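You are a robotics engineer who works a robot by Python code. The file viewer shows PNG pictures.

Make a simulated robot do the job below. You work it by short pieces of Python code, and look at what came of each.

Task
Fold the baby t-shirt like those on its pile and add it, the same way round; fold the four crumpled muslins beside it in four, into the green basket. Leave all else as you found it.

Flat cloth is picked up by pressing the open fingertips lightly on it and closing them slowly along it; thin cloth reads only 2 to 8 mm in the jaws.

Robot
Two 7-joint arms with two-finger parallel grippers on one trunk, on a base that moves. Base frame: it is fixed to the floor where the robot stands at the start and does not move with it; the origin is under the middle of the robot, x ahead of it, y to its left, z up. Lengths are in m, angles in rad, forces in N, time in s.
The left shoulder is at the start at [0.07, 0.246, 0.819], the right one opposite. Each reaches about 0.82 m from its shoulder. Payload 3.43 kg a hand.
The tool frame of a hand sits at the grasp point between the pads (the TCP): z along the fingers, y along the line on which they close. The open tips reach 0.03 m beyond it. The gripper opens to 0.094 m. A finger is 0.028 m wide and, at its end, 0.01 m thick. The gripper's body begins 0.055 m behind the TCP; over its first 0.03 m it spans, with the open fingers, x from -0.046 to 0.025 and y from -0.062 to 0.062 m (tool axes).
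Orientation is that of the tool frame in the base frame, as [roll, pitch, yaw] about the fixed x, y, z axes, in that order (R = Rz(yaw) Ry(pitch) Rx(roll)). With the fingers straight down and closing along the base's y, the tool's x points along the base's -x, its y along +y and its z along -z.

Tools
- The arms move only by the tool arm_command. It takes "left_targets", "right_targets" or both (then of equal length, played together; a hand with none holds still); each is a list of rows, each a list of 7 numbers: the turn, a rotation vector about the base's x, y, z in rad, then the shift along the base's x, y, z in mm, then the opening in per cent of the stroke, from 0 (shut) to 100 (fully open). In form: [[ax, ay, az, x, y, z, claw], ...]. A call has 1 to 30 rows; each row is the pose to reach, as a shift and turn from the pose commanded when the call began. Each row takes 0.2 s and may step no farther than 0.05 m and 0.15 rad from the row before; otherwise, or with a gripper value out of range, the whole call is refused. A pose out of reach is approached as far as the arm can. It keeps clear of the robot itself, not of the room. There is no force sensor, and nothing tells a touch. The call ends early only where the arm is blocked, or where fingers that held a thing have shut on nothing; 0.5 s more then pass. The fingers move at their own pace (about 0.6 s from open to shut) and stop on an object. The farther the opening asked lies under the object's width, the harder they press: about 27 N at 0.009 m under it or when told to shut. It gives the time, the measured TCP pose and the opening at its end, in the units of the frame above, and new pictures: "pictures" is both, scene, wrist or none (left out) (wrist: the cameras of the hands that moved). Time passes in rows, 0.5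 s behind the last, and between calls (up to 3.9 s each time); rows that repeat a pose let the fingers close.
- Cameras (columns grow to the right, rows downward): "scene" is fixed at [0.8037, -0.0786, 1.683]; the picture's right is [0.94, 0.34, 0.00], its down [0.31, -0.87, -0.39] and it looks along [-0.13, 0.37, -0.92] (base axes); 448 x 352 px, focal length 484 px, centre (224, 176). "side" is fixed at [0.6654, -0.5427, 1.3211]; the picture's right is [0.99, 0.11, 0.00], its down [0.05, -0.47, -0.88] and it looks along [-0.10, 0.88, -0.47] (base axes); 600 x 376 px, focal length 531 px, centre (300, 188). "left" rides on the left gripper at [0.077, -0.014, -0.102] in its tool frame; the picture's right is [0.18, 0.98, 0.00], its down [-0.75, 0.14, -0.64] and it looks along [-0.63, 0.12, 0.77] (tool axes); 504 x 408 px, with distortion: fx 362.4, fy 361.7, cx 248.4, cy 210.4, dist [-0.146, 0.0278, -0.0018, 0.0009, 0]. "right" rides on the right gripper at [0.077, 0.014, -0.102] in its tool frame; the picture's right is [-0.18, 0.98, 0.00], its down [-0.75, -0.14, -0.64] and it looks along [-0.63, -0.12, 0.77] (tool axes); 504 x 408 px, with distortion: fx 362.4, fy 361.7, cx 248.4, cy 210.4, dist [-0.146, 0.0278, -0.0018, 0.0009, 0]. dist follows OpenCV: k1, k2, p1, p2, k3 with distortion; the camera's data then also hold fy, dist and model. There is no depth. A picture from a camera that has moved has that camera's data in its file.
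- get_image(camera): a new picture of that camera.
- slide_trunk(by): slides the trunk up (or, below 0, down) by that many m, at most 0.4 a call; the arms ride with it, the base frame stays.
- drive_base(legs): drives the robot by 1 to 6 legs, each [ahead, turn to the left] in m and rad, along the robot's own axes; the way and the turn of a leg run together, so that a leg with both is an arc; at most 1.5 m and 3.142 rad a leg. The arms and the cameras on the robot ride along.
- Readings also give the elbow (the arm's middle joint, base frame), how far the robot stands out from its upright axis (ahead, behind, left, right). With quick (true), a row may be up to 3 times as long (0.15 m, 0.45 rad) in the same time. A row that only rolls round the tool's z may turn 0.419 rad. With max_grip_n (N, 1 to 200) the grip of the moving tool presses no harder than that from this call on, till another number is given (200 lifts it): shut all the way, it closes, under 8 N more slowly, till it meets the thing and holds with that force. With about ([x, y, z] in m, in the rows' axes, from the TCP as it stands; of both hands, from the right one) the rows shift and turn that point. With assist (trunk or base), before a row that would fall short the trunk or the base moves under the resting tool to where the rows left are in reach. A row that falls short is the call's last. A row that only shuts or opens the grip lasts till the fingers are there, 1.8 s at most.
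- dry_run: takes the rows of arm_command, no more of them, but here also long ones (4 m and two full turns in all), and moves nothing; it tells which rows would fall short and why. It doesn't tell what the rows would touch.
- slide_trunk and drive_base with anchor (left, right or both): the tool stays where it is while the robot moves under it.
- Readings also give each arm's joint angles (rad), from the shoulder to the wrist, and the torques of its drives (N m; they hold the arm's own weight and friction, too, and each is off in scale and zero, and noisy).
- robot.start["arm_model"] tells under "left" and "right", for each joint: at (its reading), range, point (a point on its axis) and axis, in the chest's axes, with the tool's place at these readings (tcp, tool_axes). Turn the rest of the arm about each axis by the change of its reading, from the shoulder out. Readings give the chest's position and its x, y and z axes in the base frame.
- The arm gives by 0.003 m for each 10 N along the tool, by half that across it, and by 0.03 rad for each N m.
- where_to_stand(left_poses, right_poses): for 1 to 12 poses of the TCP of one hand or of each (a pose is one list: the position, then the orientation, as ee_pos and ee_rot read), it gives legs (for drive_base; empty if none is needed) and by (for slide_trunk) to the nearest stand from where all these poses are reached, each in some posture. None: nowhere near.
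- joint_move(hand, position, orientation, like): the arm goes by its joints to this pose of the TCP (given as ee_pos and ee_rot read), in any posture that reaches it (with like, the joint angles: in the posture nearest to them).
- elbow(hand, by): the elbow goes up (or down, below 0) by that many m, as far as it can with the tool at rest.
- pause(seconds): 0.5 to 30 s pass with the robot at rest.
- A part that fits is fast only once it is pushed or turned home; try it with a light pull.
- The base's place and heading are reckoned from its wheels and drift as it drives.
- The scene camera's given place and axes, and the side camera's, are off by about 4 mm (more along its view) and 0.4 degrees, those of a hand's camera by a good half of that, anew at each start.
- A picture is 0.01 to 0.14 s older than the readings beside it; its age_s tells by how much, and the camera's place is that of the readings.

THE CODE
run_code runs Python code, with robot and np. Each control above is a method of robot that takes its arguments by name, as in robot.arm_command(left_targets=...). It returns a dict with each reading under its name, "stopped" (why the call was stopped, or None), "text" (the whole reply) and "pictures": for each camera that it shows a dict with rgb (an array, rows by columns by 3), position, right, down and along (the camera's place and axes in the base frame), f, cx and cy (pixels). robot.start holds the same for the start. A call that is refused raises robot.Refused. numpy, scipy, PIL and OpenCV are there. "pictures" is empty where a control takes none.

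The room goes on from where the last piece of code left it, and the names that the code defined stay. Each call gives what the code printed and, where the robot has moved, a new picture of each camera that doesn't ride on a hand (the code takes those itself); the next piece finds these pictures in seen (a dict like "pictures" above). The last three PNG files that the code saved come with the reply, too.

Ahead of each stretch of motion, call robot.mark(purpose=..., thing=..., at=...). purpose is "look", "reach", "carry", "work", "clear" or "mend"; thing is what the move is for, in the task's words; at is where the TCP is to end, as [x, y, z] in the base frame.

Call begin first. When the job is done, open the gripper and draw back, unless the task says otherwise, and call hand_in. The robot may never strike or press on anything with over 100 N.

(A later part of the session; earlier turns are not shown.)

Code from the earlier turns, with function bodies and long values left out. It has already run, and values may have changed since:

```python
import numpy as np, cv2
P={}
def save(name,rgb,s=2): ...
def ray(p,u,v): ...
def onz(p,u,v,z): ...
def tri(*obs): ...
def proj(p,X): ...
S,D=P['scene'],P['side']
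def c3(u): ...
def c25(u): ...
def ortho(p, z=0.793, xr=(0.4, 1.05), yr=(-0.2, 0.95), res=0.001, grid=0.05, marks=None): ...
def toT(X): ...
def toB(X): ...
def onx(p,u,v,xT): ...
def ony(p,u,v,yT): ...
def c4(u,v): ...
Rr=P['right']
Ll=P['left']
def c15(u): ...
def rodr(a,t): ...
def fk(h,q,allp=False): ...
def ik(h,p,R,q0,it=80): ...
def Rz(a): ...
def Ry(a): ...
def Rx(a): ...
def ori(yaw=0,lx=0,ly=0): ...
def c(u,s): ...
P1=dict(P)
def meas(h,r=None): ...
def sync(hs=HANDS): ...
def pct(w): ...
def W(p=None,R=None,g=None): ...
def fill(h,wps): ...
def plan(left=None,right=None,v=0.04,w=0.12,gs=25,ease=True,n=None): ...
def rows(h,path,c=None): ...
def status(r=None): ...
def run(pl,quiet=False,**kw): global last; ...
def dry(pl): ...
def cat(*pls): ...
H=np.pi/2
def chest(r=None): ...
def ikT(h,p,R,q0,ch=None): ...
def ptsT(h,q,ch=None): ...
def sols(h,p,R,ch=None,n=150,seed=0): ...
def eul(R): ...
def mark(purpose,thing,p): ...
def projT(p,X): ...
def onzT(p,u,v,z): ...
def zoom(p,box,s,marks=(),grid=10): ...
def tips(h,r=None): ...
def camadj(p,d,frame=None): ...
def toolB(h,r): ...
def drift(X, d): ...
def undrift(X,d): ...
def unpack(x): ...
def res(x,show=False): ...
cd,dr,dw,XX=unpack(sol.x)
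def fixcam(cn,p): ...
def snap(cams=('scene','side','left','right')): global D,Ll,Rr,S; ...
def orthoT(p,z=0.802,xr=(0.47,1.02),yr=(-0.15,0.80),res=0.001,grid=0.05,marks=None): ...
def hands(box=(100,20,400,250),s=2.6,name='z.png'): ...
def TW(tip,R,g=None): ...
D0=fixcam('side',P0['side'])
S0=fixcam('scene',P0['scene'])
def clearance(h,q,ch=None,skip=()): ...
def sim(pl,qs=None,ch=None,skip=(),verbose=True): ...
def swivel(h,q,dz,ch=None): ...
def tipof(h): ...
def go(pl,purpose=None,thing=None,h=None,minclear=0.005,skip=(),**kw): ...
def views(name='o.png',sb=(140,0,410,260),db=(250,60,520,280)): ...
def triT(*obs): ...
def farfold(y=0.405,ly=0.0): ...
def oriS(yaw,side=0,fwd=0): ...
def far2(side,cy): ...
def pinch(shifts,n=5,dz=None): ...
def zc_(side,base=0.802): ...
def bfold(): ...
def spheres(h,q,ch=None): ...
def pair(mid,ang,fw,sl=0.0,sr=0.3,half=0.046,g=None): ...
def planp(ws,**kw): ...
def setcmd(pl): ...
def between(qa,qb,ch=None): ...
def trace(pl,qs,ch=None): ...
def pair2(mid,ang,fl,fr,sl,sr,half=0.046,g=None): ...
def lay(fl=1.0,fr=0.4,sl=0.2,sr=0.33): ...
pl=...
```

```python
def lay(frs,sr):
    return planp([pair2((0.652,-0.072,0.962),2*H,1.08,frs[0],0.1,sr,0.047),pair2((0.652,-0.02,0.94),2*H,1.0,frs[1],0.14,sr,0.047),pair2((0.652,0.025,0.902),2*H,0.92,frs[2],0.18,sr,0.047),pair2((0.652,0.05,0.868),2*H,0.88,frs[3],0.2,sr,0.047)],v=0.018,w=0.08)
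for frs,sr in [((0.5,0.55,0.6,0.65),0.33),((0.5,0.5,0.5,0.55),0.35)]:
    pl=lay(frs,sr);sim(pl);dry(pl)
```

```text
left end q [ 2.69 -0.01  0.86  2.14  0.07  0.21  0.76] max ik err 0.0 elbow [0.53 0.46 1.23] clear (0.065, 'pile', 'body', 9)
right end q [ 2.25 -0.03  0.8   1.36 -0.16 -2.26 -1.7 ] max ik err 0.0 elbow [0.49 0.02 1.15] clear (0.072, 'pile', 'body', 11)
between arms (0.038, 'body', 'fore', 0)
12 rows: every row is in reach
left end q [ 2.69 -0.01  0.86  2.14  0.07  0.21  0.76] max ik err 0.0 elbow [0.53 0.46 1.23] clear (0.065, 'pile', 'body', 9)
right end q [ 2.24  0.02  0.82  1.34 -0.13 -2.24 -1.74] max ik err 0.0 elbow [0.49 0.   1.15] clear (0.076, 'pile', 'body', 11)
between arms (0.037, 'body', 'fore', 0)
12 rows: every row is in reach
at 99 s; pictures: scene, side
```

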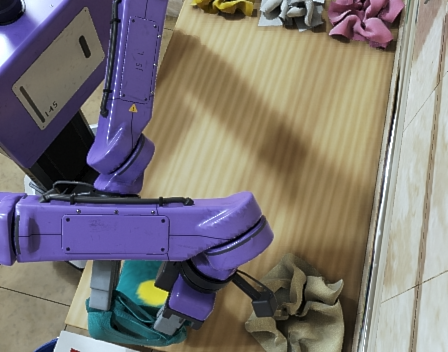

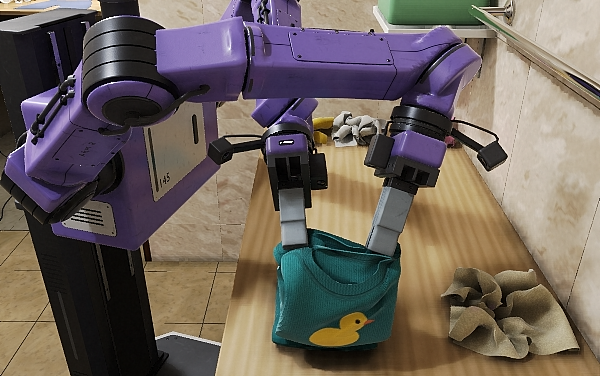

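```python
pl=lay((0.52,0.6,0.68,0.75),0.33)
go(pl,'carry','baby t-shirt')
snap();hands((0,0,504,300),1.55);views(sb=(80,170,260,352),db=(240,190,430,376))
save('o2.png',np.hstack([orthoT(S,0.855,(0.54,0.78),(-0.12,0.12),0.0004,0.02),orthoT(D,0.855,(0.54,0.78),(-0.12,0.12),0.0004,0.02)]),1)
```

```text
left end q [ 2.69 -0.01  0.86  2.14  0.07  0.21  0.76] max ik err 0.0002 elbow [0.53 0.46 1.23] clear (0.065, 'pile', 'body', 10)
right end q [ 2.26 -0.1   0.76  1.35 -0.15 -2.3  -1.66] max ik err 0.0 elbow [0.5  0.04 1.15] clear (0.068, 'pile', 'body', 12)
between arms (0.037, 'body', 'fore', 0)
left T [0.5996 0.0728 0.8868] err mm [-0.2 -0.1  0.2] rot err 0.004 w 0.0054 q [ 2.69 -0.02  0.86  2.14  0.09  0.21  0.75] elb [0.53 0.46 1.23]
right T [0.7072 0.0696 0.8885] err mm [-0.7 -0.4  0. ] rot err 0.002 w 0.0058 q [ 2.26 -0.09  0.76  1.36 -0.16 -2.29 -1.66] elb [0.5  0.04 1.15]
chest [0.263 0.314 0.98 ] t 102.5 stopped None
at 103 s; pictures: scene, side, z.png, o.png, o2.png
```

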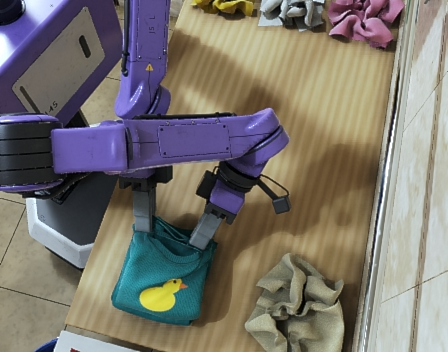

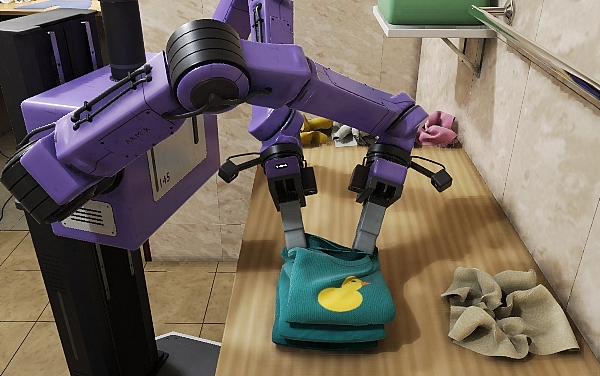

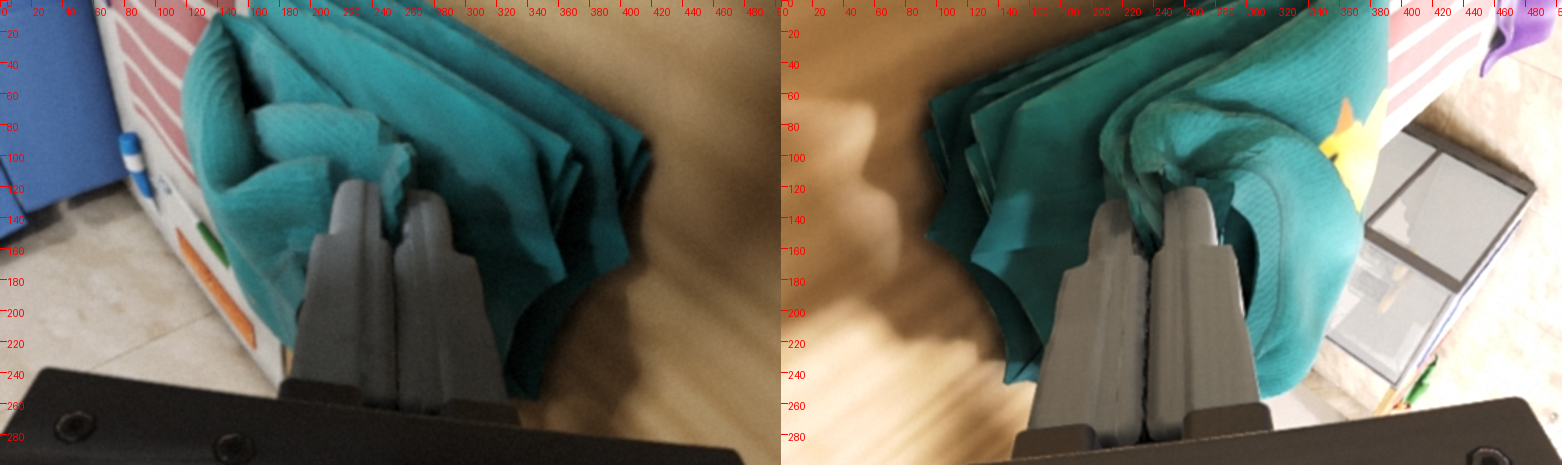

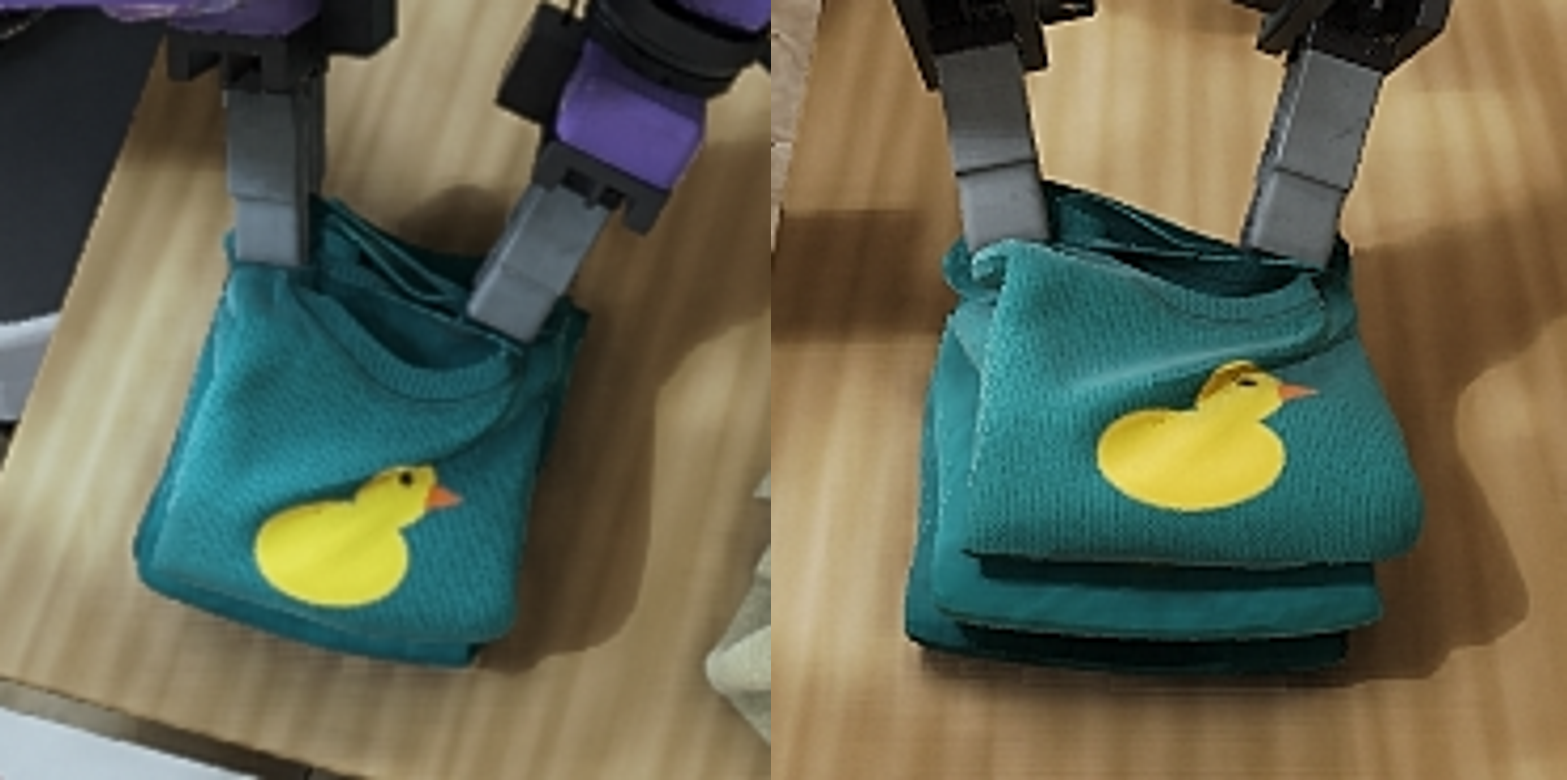

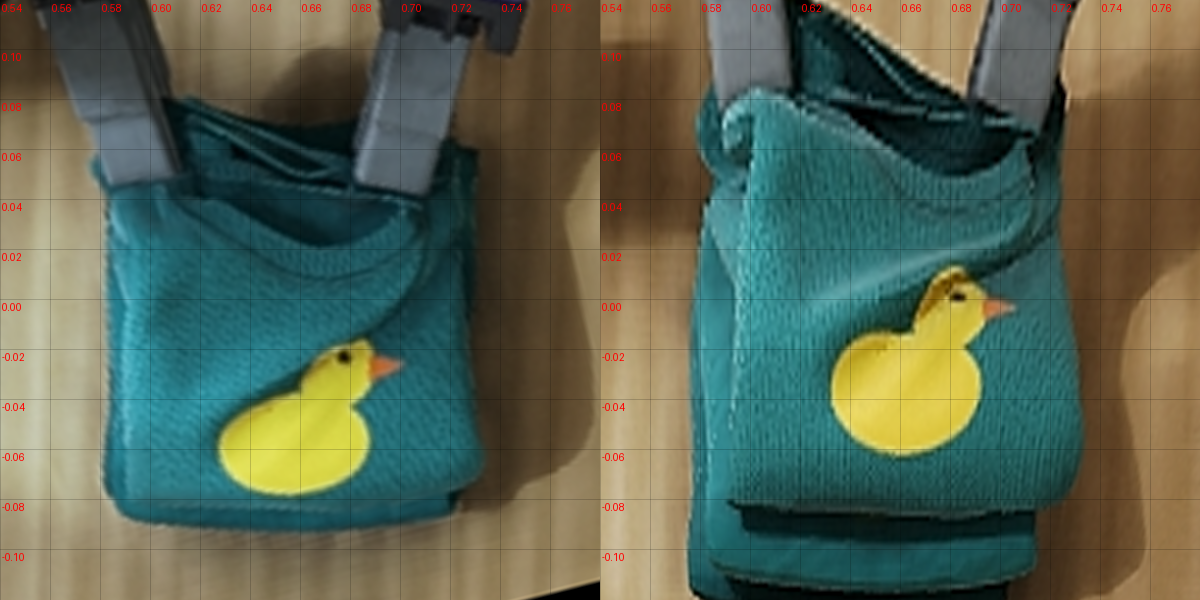

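```python
pl=planp([pair2((0.651,0.063,0.858),2*H,0.88,0.78,0.2,0.33,0.048),pair2((0.651,0.065,0.856),2*H,0.88,0.78,0.2,0.33,0.048,g=20),pair2((0.651,0.10,0.857),2*H,0.8,0.7,0.2,0.33,0.048,g=22),pair2((0.651,0.135,0.885),2*H,0.6,0.45,0.22,0.33,0.05,g=28)],v=0.014,w=0.09,gs=12)
go(pl,'clear','baby t-shirt')
snap();hands((0,0,504,300),1.55);views(sb=(80,170,260,352),db=(240,190,430,376))
save('o2.png',np.hstack([orthoT(S,0.855,(0.54,0.78),(-0.12,0.12),0.0004,0.02),orthoT(D,0.855,(0.54,0.78),(-0.12,0.12),0.0004,0.02)]),1)
```

```text
left end q [ 2.93  0.12  0.84  2.26 -0.53 -0.26  1.65] max ik err 0.0001 elbow [0.48 0.52 1.26] clear (0.055, 'table', 'body', 2)
right end q [ 2.26 -0.12  0.89  1.22  0.05 -2.27 -1.67] max ik err 0.0001 elbow [0.5  0.05 1.15] clear (0.06, 'table', 'body', 2)
between arms (0.039, 'box', 'box', 0)
left T [0.5946 0.1517 0.9097] err mm [-0.2 -0.1  0.6] rot err 0.004 w 0.0253 q [ 2.93  0.12  0.84  2.26 -0.55 -0.26  1.66] elb [0.48 0.52 1.26]
right T [0.7099 0.1474 0.9108] err mm [-0.5 -0.4  0.4] rot err 0.001 w 0.0253 q [ 2.27 -0.13  0.88  1.22  0.05 -2.26 -1.68] elb [0.5  0.05 1.15]
chest [0.263 0.314 0.981] t 105.1 stopped None
at 105 s; pictures: scene, side, z.png, o.png, o2.png
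```

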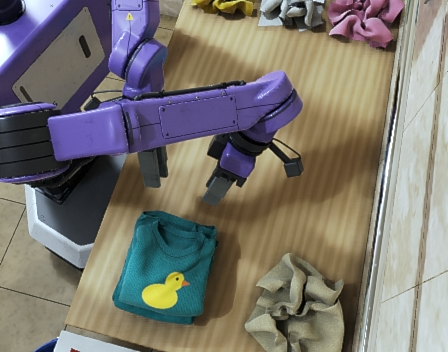

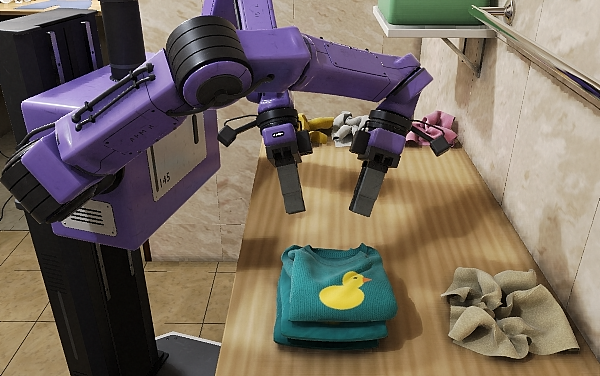

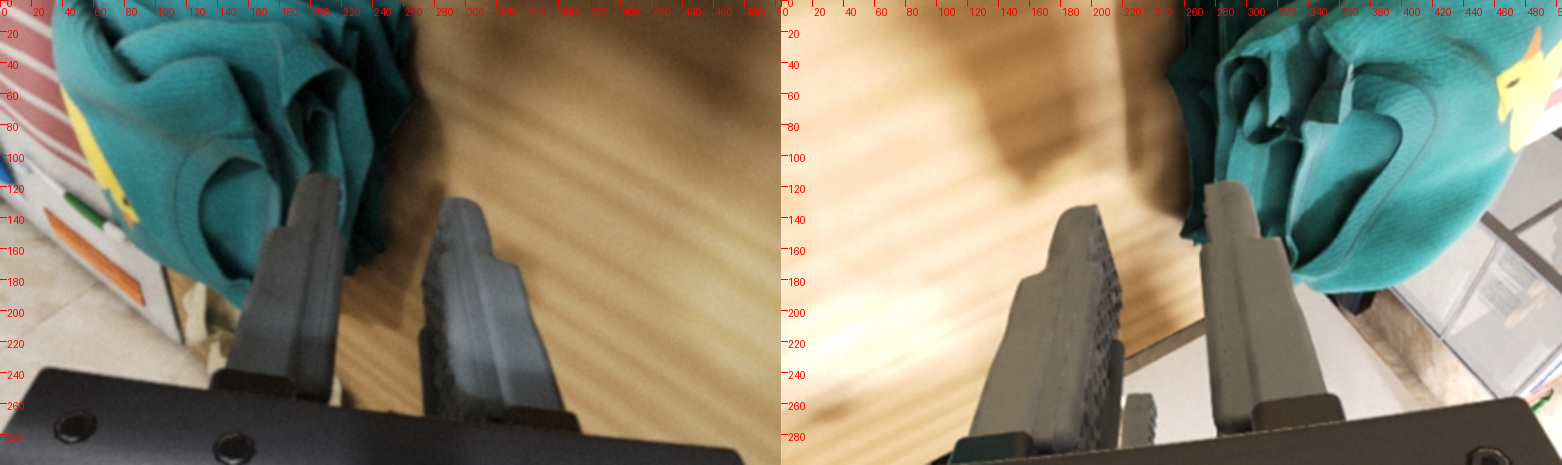

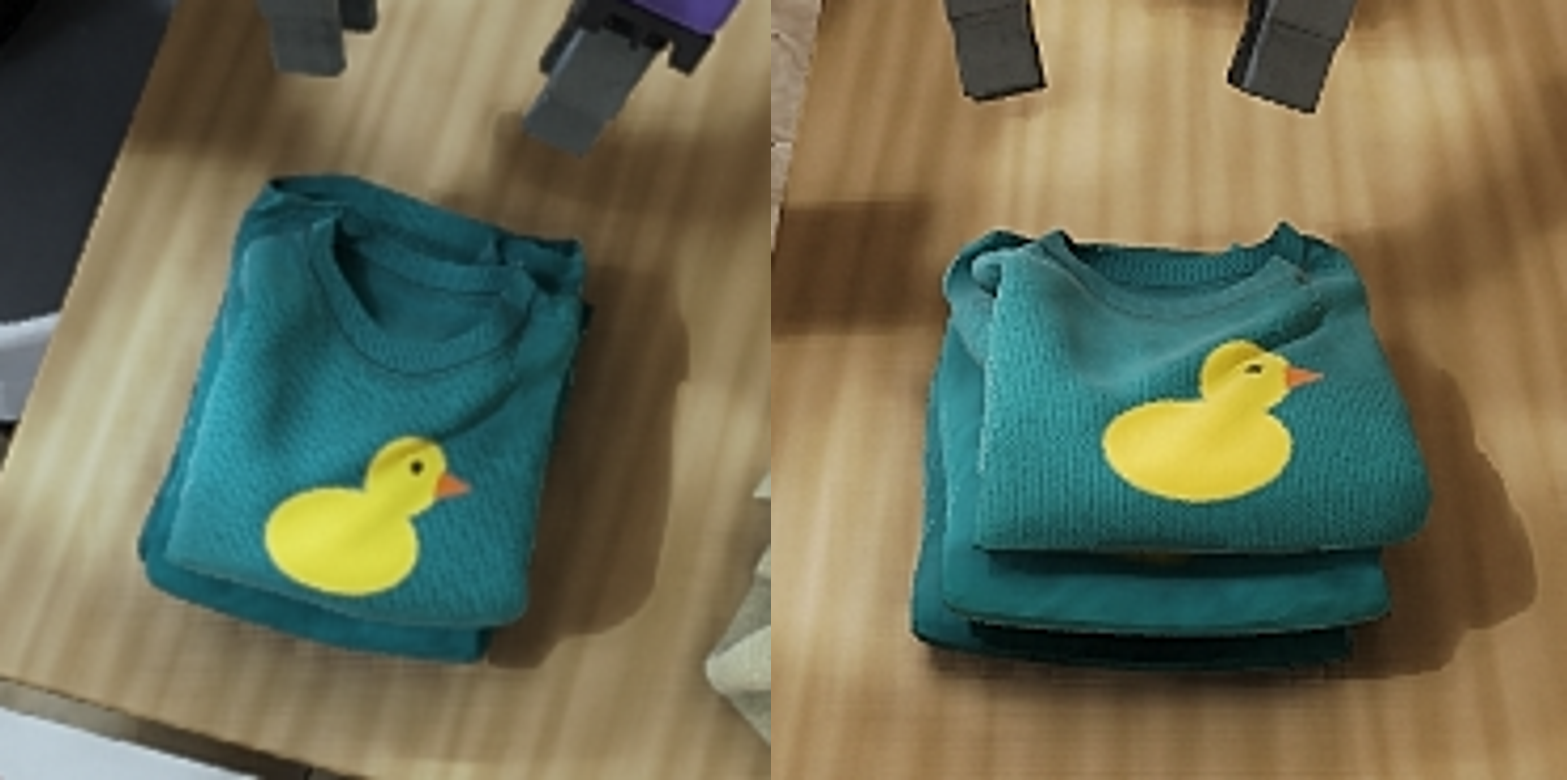

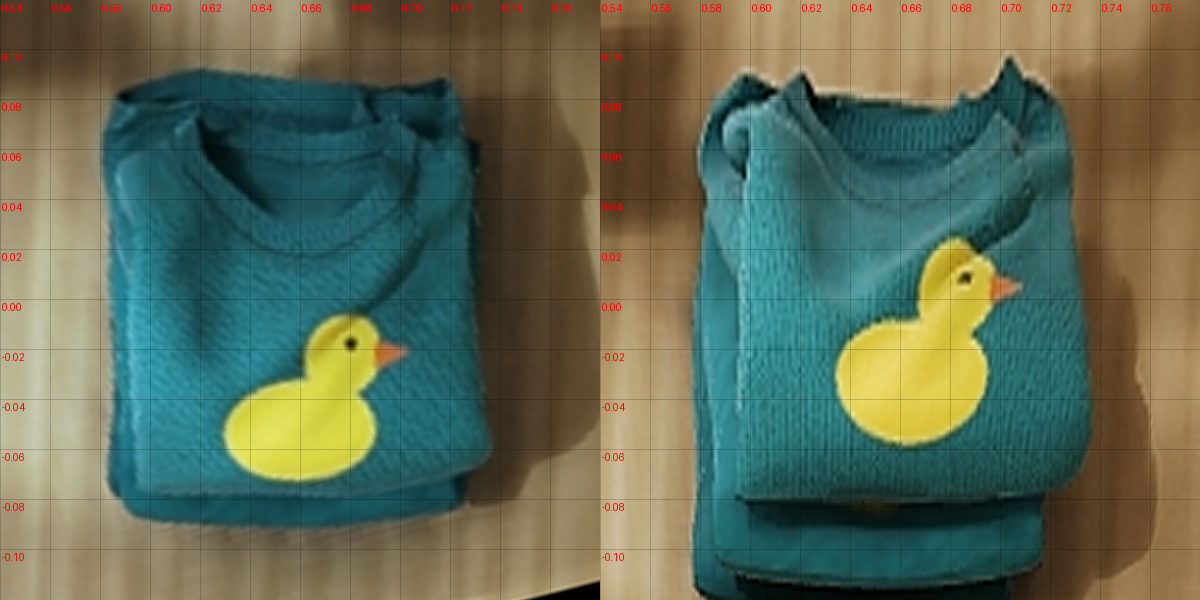

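```python
def sp(u,v): return 80+c(u,780/182),170+c(v,780/182)
def dp(u,v): return 240+c(u-771,780/186),190+c(v,780/186)
print('eye',triT((S,*sp(417,467)),(D,*dp(1254,369))))
print('beak',triT((S,*sp(468,489)),(D,*dp(1323,376))))
print('duck left',triT((S,*sp(266,535)),(D,*dp(1103,440))))
print('duck bottom',triT((S,*sp(345,594)),(D,*dp(1205,500))))
print('neck near',triT((S,*sp(333,220)),(D,*dp(1057,231))))
print('neck far',triT((S,*sp(524,270)),(D,*dp(1283,224))),triT((S,*sp(524,270)),(D,*dp(1275,256))))
print('front neckline',triT((S,*sp(410,373)),(D,*dp(1165,318))))
print('crease near',triT((S,*sp(168,560)),(D,*dp(978,545))))
save('z.png',np.hstack([zoom(Ll,(20,0,290,220),3,grid=20),zoom(Rr,(234,0,504,220),3,grid=20)]),1)
```

```text
eye (array([ 0.683 , -0.0208,  0.8776]), [0.0006, 0.0006])
beak (array([ 0.7045, -0.0241,  0.8776]), [0.0004, 0.0004])
duck left (array([ 0.6345, -0.06  ,  0.8803]), [0.0013, 0.0013])
duck bottom (array([ 0.6666, -0.0717,  0.8667]), [0.0026, 0.0026])
neck near (array([0.62  , 0.0683, 0.8696]), [0.0006, 0.0006])
neck far (array([0.701 , 0.0663, 0.8743]), [0.0013, 0.0013]) (array([0.6992, 0.0707, 0.8575]), [0.0011, 0.0011])
front neckline (array([0.6623, 0.0173, 0.8672]), [0.0066, 0.0066])
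crease near (array([ 0.5958, -0.0758,  0.8527]), [0.0003, 0.0003])
at 105 s; pictures: z.png
```

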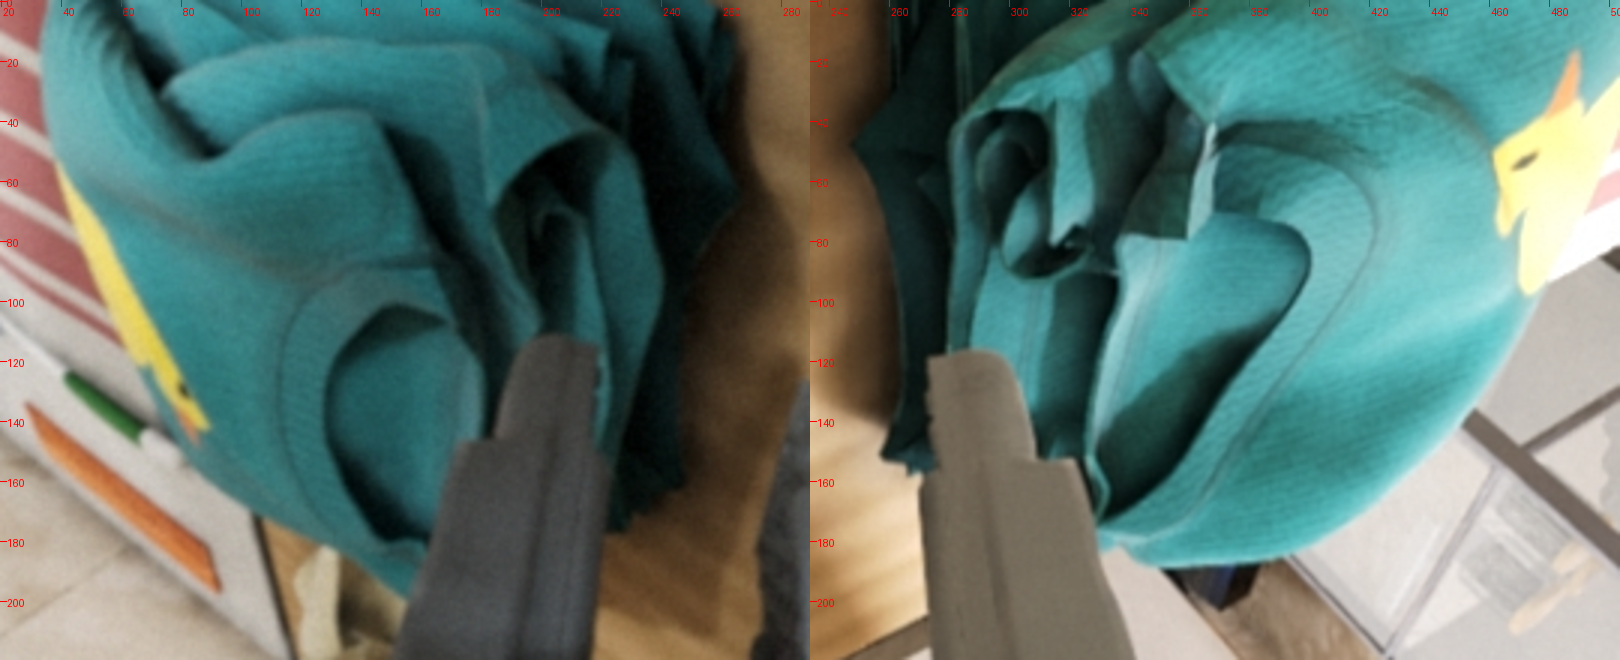

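```python
pl=plan(left=[TW((0.60,0.19,0.92),ori(-0.3,0.2,-0.45),40),TW((0.61,0.27,0.95),ori(-0.6,0.2,-0.25),40),TW((0.61,0.30,0.96),ori(-0.8,0.2,-0.15),40),TW((0.61,0.31,0.96),ori(-0.8,0.2,-0.15),40)],
        right=[TW((0.69,0.08,0.915),ori(2*H-0.5,-0.2,-0.2),50),TW((0.662,-0.03,0.91),ori(H+0.1,0,0),72),TW((0.661,-0.046,0.88),ori(H),72),TW((0.661,-0.046,0.853),ori(H),72)],v=[0.035,0.035,0.025,0.012],w=0.13)
go(pl,'work','baby t-shirt',h='right')
snap();hands((0,0,504,300),1.55);views(sb=(80,170,260,352),db=(240,190,430,376))
```

```text
left end q [ 2.94  0.7   0.98  2.29 -0.34 -1.44  1.12] max ik err 0.0002 elbow [0.51 0.67 1.21] clear (0.12, 'table', 'body', 0)
right end q [ 2.68  0.51  0.41  1.85 -0.33 -1.31 -0.94] max ik err 0.0002 elbow [ 0.36 -0.11  1.2 ] clear (0.094, 'pile', 'body', 18)
between arms (0.052, 'box', 'box', 0)
left T [0.6034 0.3143 0.9891] err mm [-0.7 -0.2  0. ] rot err 0.003 w 0.0374 q [ 2.69  0.79  1.2   2.28 -0.41 -1.61  1.31] elb [0.56 0.68 1.18]
right T [ 0.6607 -0.046   0.8844] err mm [-0.3 -0.   1.4] rot err 0.004 w 0.0672 q [ 2.67  0.53  0.43  1.84 -0.34 -1.34 -0.93] elb [ 0.35 -0.11  1.2 ]
chest [0.262 0.315 0.98 ] t 109.4 stopped None
at 109 s; pictures: scene, side, z.png, o.png
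```

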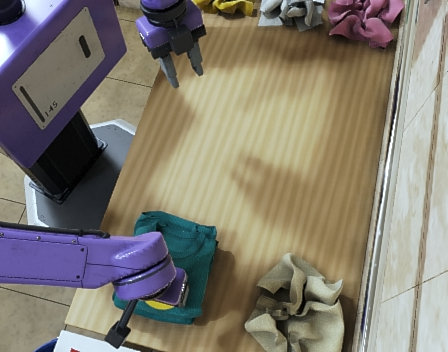

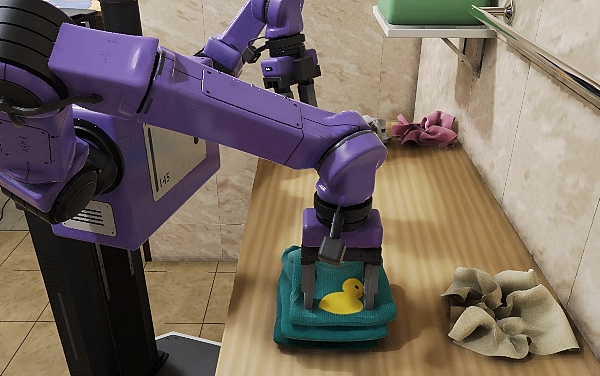

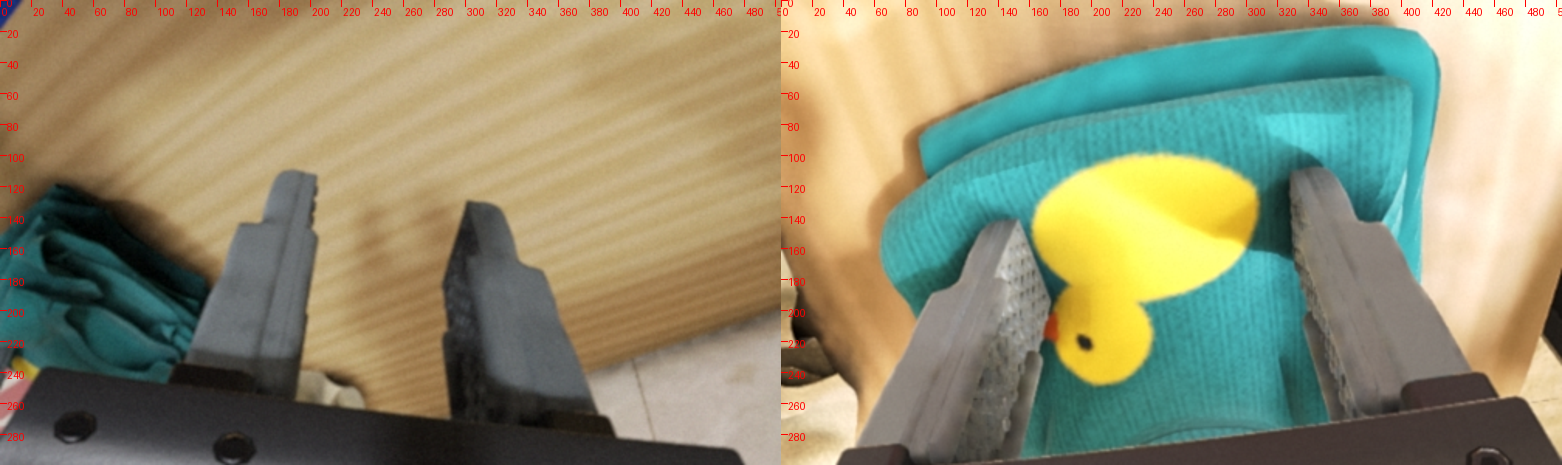

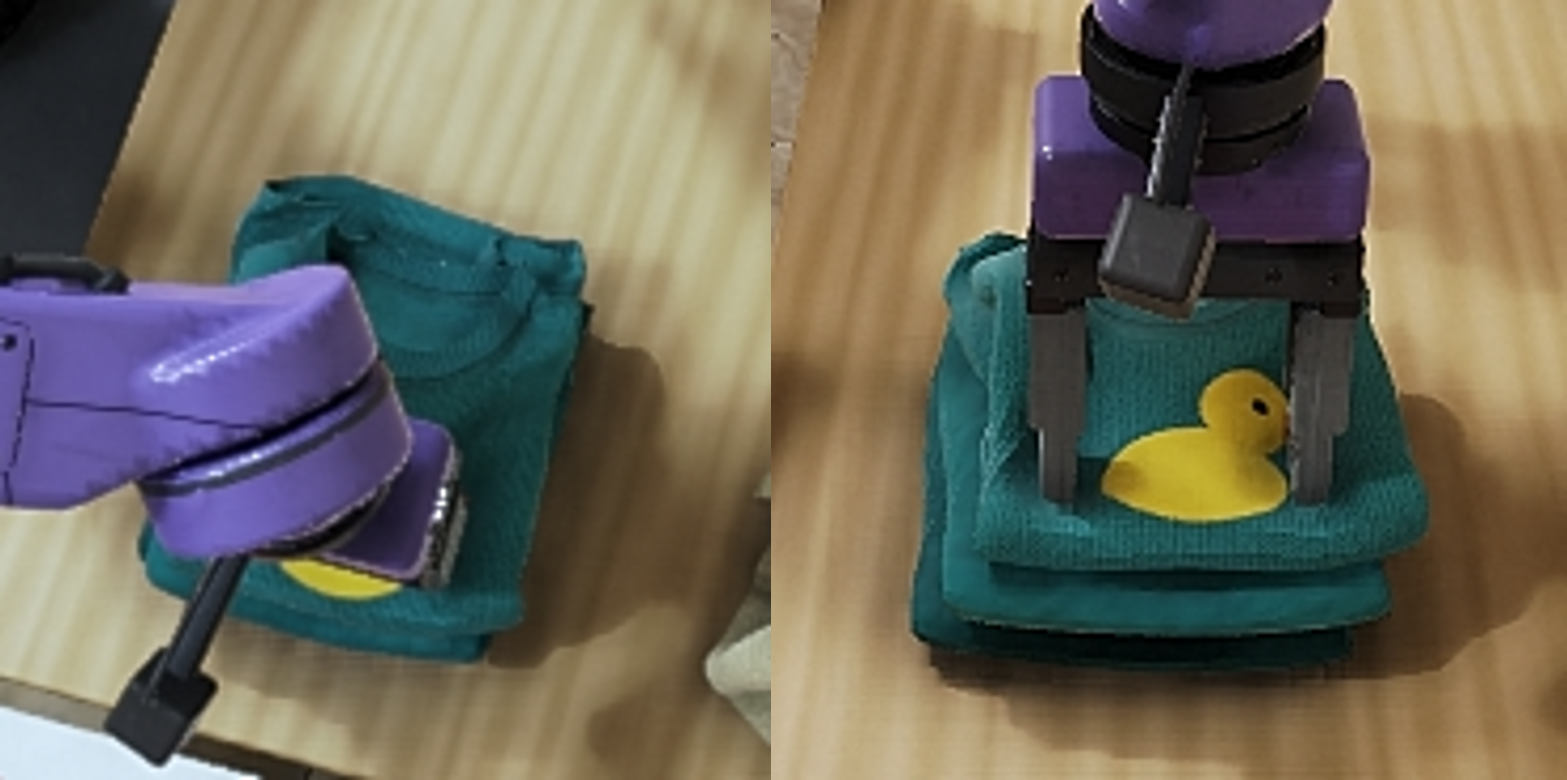

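```python
pl=plan(right=[TW((0.661,-0.04,0.888),ori(H),76),TW((0.659,0.022,0.892),ori(H),84),TW((0.659,0.03,0.856),ori(H),84)],v=[0.025,0.03,0.014])
go(pl,'work','baby t-shirt')
pl=plan(right=[TW((0.661,0.028,0.895),ori(H),84),TW((0.69,-0.08,0.96),ori(0.3,0.15),70)],v=[0.03,0.04],w=0.13)
go(pl,'clear','baby t-shirt')
mark('reach','muslin',(0.78,0.07,0.99))
last=robot.drive_base(legs=[[0,0.30]]);sync();status();print(last['robot x, y, heading'])
snap();hands((0,0,504,300),1.55);views(sb=(80,170,360,352),db=(240,190,600,376))
```

```text
right end q [ 2.67  0.39  0.53  1.9  -0.28 -1.27 -0.81] max ik err 0.0001 elbow [ 0.37 -0.08  1.21] clear (0.097, 'pile', 'body', 6)
left T [0.6037 0.3137 0.9892] err mm [-0.4 -0.7  0.1] rot err 0.003 w 0.0374 q [ 2.69  0.79  1.21  2.28 -0.41 -1.61  1.31] elb [0.56 0.68 1.18]
right T [0.6587 0.0295 0.8866] err mm [-0.3 -0.5  0.6] rot err 0.003 w 0.0794 q [ 2.68  0.38  0.52  1.9  -0.27 -1.26 -0.82] elb [ 0.37 -0.07  1.22]
chest [0.263 0.314 0.98 ] t 111.4 stopped None
right end q [ 2.9   0.26  0.16  1.66  0.09 -1.34 -0.04] max ik err 0.0 elbow [ 0.33 -0.04  1.25] clear (0.121, 'pile', 'body', 0)
left T [0.6037 0.3136 0.9891] err mm [-0.4 -0.8  0. ] rot err 0.003 w 0.0374 q [ 2.7   0.79  1.21  2.28 -0.41 -1.61  1.31] elb [0.56 0.68 1.18]
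right T [ 0.6853 -0.0806  0.99  ] err mm [-0.2 -0.6  0.3] rot err 0.004 w 0.0662 q [ 2.9   0.26  0.16  1.66  0.09 -1.34 -0.04] elb [ 0.33 -0.04  1.25]
chest [0.263 0.314 0.98 ] t 114.4 stopped None
left T [0.5878 0.4154 0.9889] err mm [0. 0. 0.] rot err 0.0 w 0.0374 q [ 2.7   0.79  1.2   2.28 -0.41 -1.61  1.31] elb [0.43 0.75 1.18]
right T [0.7835 0.0634 0.9896] err mm [0. 0. 0.] rot err 0.0 w 0.0662 q [ 2.9   0.26  0.16  1.66  0.09 -1.34 -0.04] elb [ 0.43 -0.    1.25]
chest [0.263 0.314 0.98 ] t 116.0 stopped None
[0.2337, 0.3389, 0.104]
at 116 s; pictures: scene, side, z.png
```

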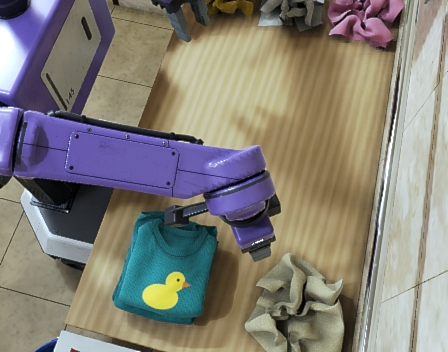

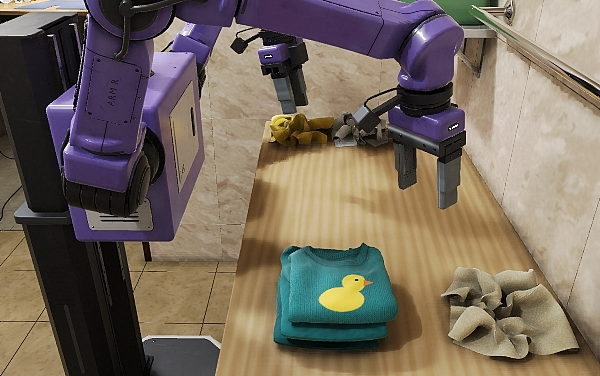

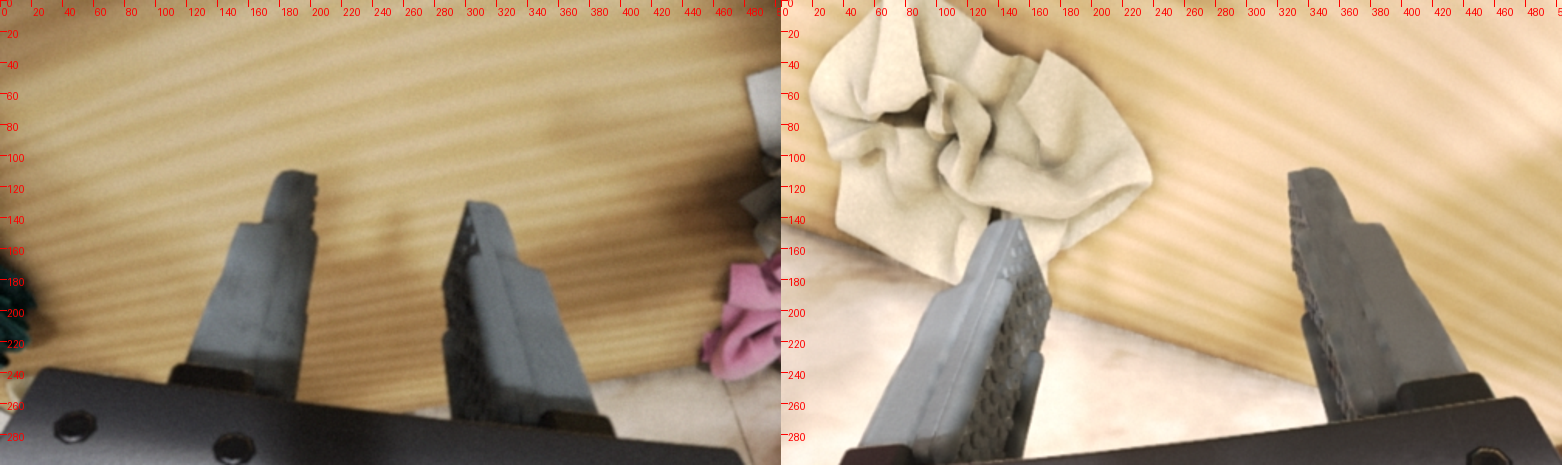

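```python
B1=dict(P)
save('z.png',np.hstack([zoom(S,(235,240,355,352),6.5,grid=10),zoom(D,(435,255,590,367),6.5,grid=10)]),1)
save('z2.png',np.hstack([zoom(Rr,(0,0,260,200),3.6,grid=20),zoom(S,(100,200,230,335),5.334,grid=10)[:720]]),1)
save('o.png',np.hstack([zoom(D,(265,230,410,360),5,grid=10),zoom(D,(380,130,480,220),7.223,projT(D,tips('right')),grid=10)[:650]]),1)
```

```text
at 116 s; pictures: z.png, z2.png, o.png
```

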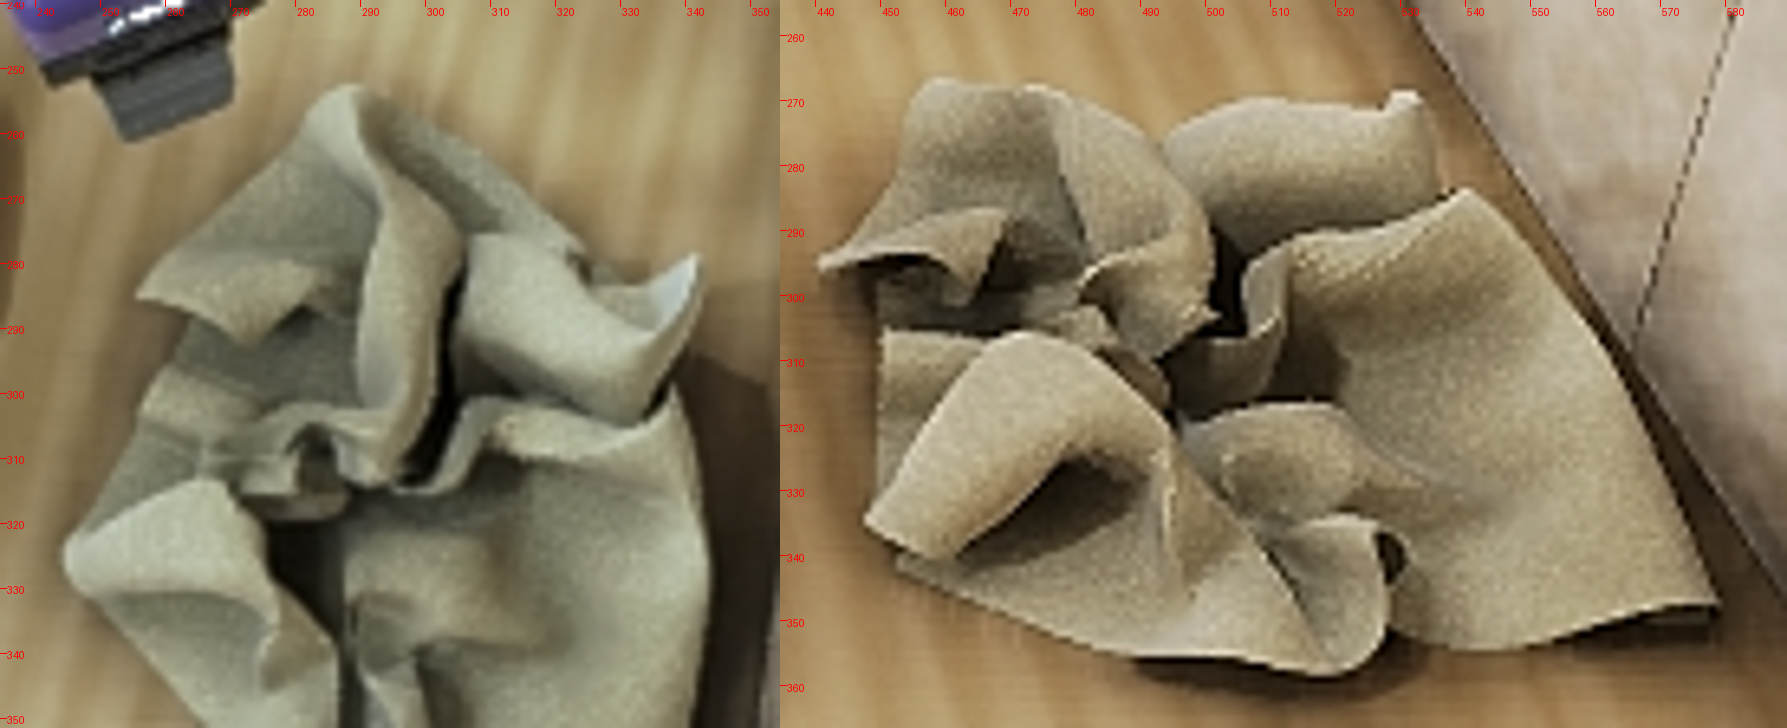

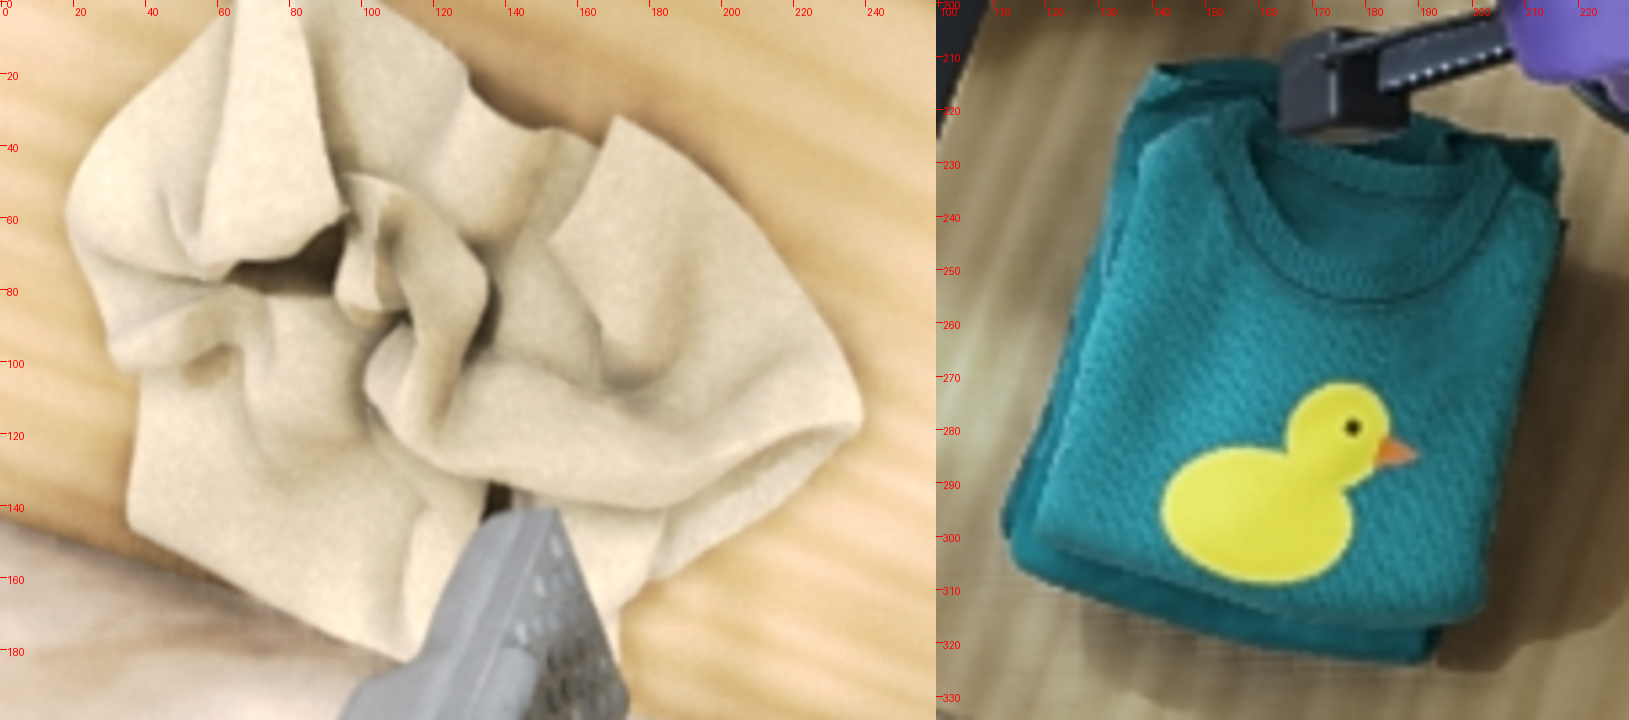

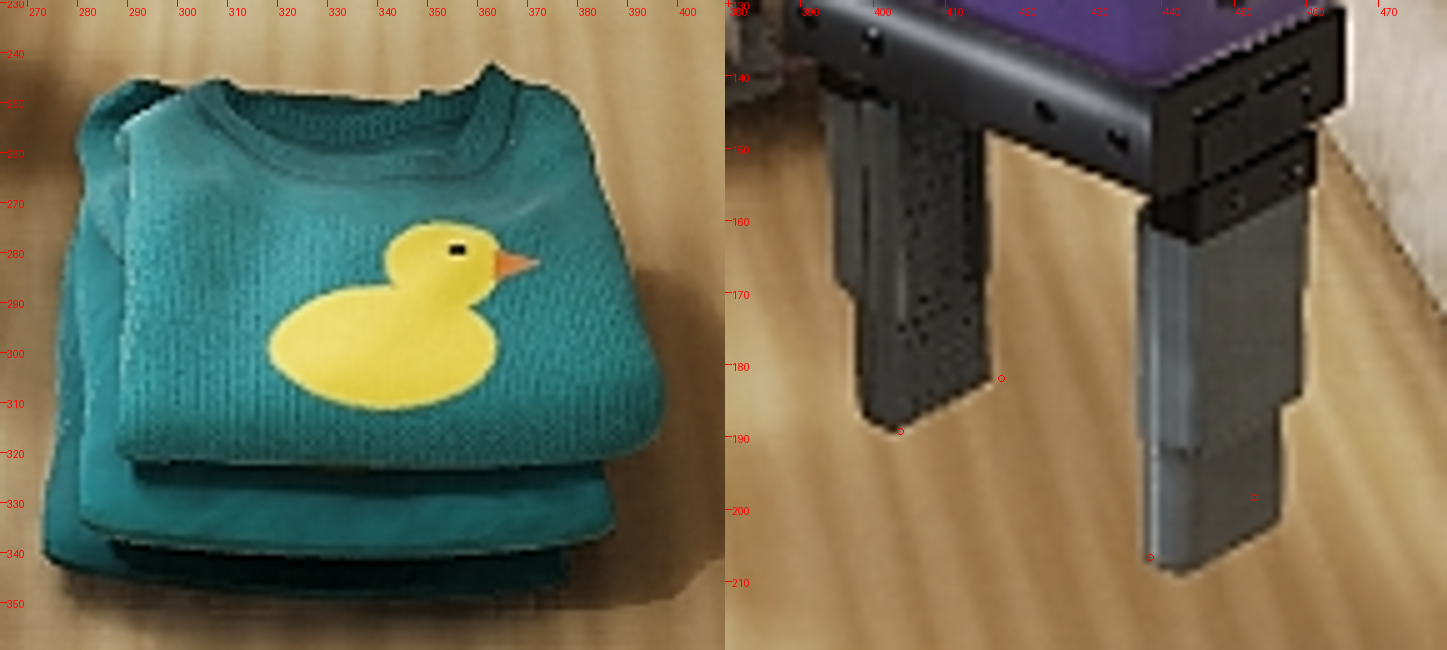

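```python
print('eye',triT((S,177.7,279.4),(D,356,279.3)))
print('A',triT((S,255.7,285),(D,440.7,295.5),(Rr,171,32)))
print('A2',triT((S,272,292.5),(D,463,301),(Rr,152,66)))
print('A3',triT((S,282,280.5),(D,469,286.5)))
print('B',triT((S,341.5,278.5),(D,531,268.5)))
print('C',triT((S,244.5,325),(D,448,334.5)))
print('D',triT((D,578.5,347.5),(Rr,36,145)))
print('E',triT((S,288,252.5),(D,459,267),(Rr,239,115)))
print('F',triT((S,275,345),(D,494,343),(Rr,55,72)))
def gain(p,g=1.0,gam=1.0):
    q=dict(p);q['rgb']=(255*np.clip(g*(np.asarray(p['rgb'])/255.)**gam,0,1)).astype(np.uint8);return q
save('z.png',np.hstack([zoom(gain(Rr,1.3,3),(0,0,260,200),3.6,grid=20),zoom(gain(P1['right'],1.2,3),(120,220,230,300),9,grid=20)]),1)
```

```text
eye (array([ 0.6845, -0.0215,  0.8754]), [0.0004, 0.0004])
A (array([0.8134, 0.0136, 0.8202]), [0.0016, 0.0012, 0.0021])
A2 (array([0.8448, 0.0078, 0.8166]), [0.0012, 0.0019, 0.0029])
A3 (array([0.8565, 0.0304, 0.8236]), [0.0004, 0.0004])
B (array([0.9546, 0.0566, 0.8375]), [0.0, 0.0])
C (array([ 0.8086, -0.0574,  0.812 ]), [0.0014, 0.0014])
D (array([ 0.9714, -0.079 ,  0.8132]), [0.0009, 0.0009])
E (array([0.8573, 0.0846, 0.8198]), [0.0013, 0.0013, 0.0024])
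F (array([ 0.871 , -0.0702,  0.8145]), [0.0076, 0.0074, 0.0131])
at 116 s; pictures: z.png
```

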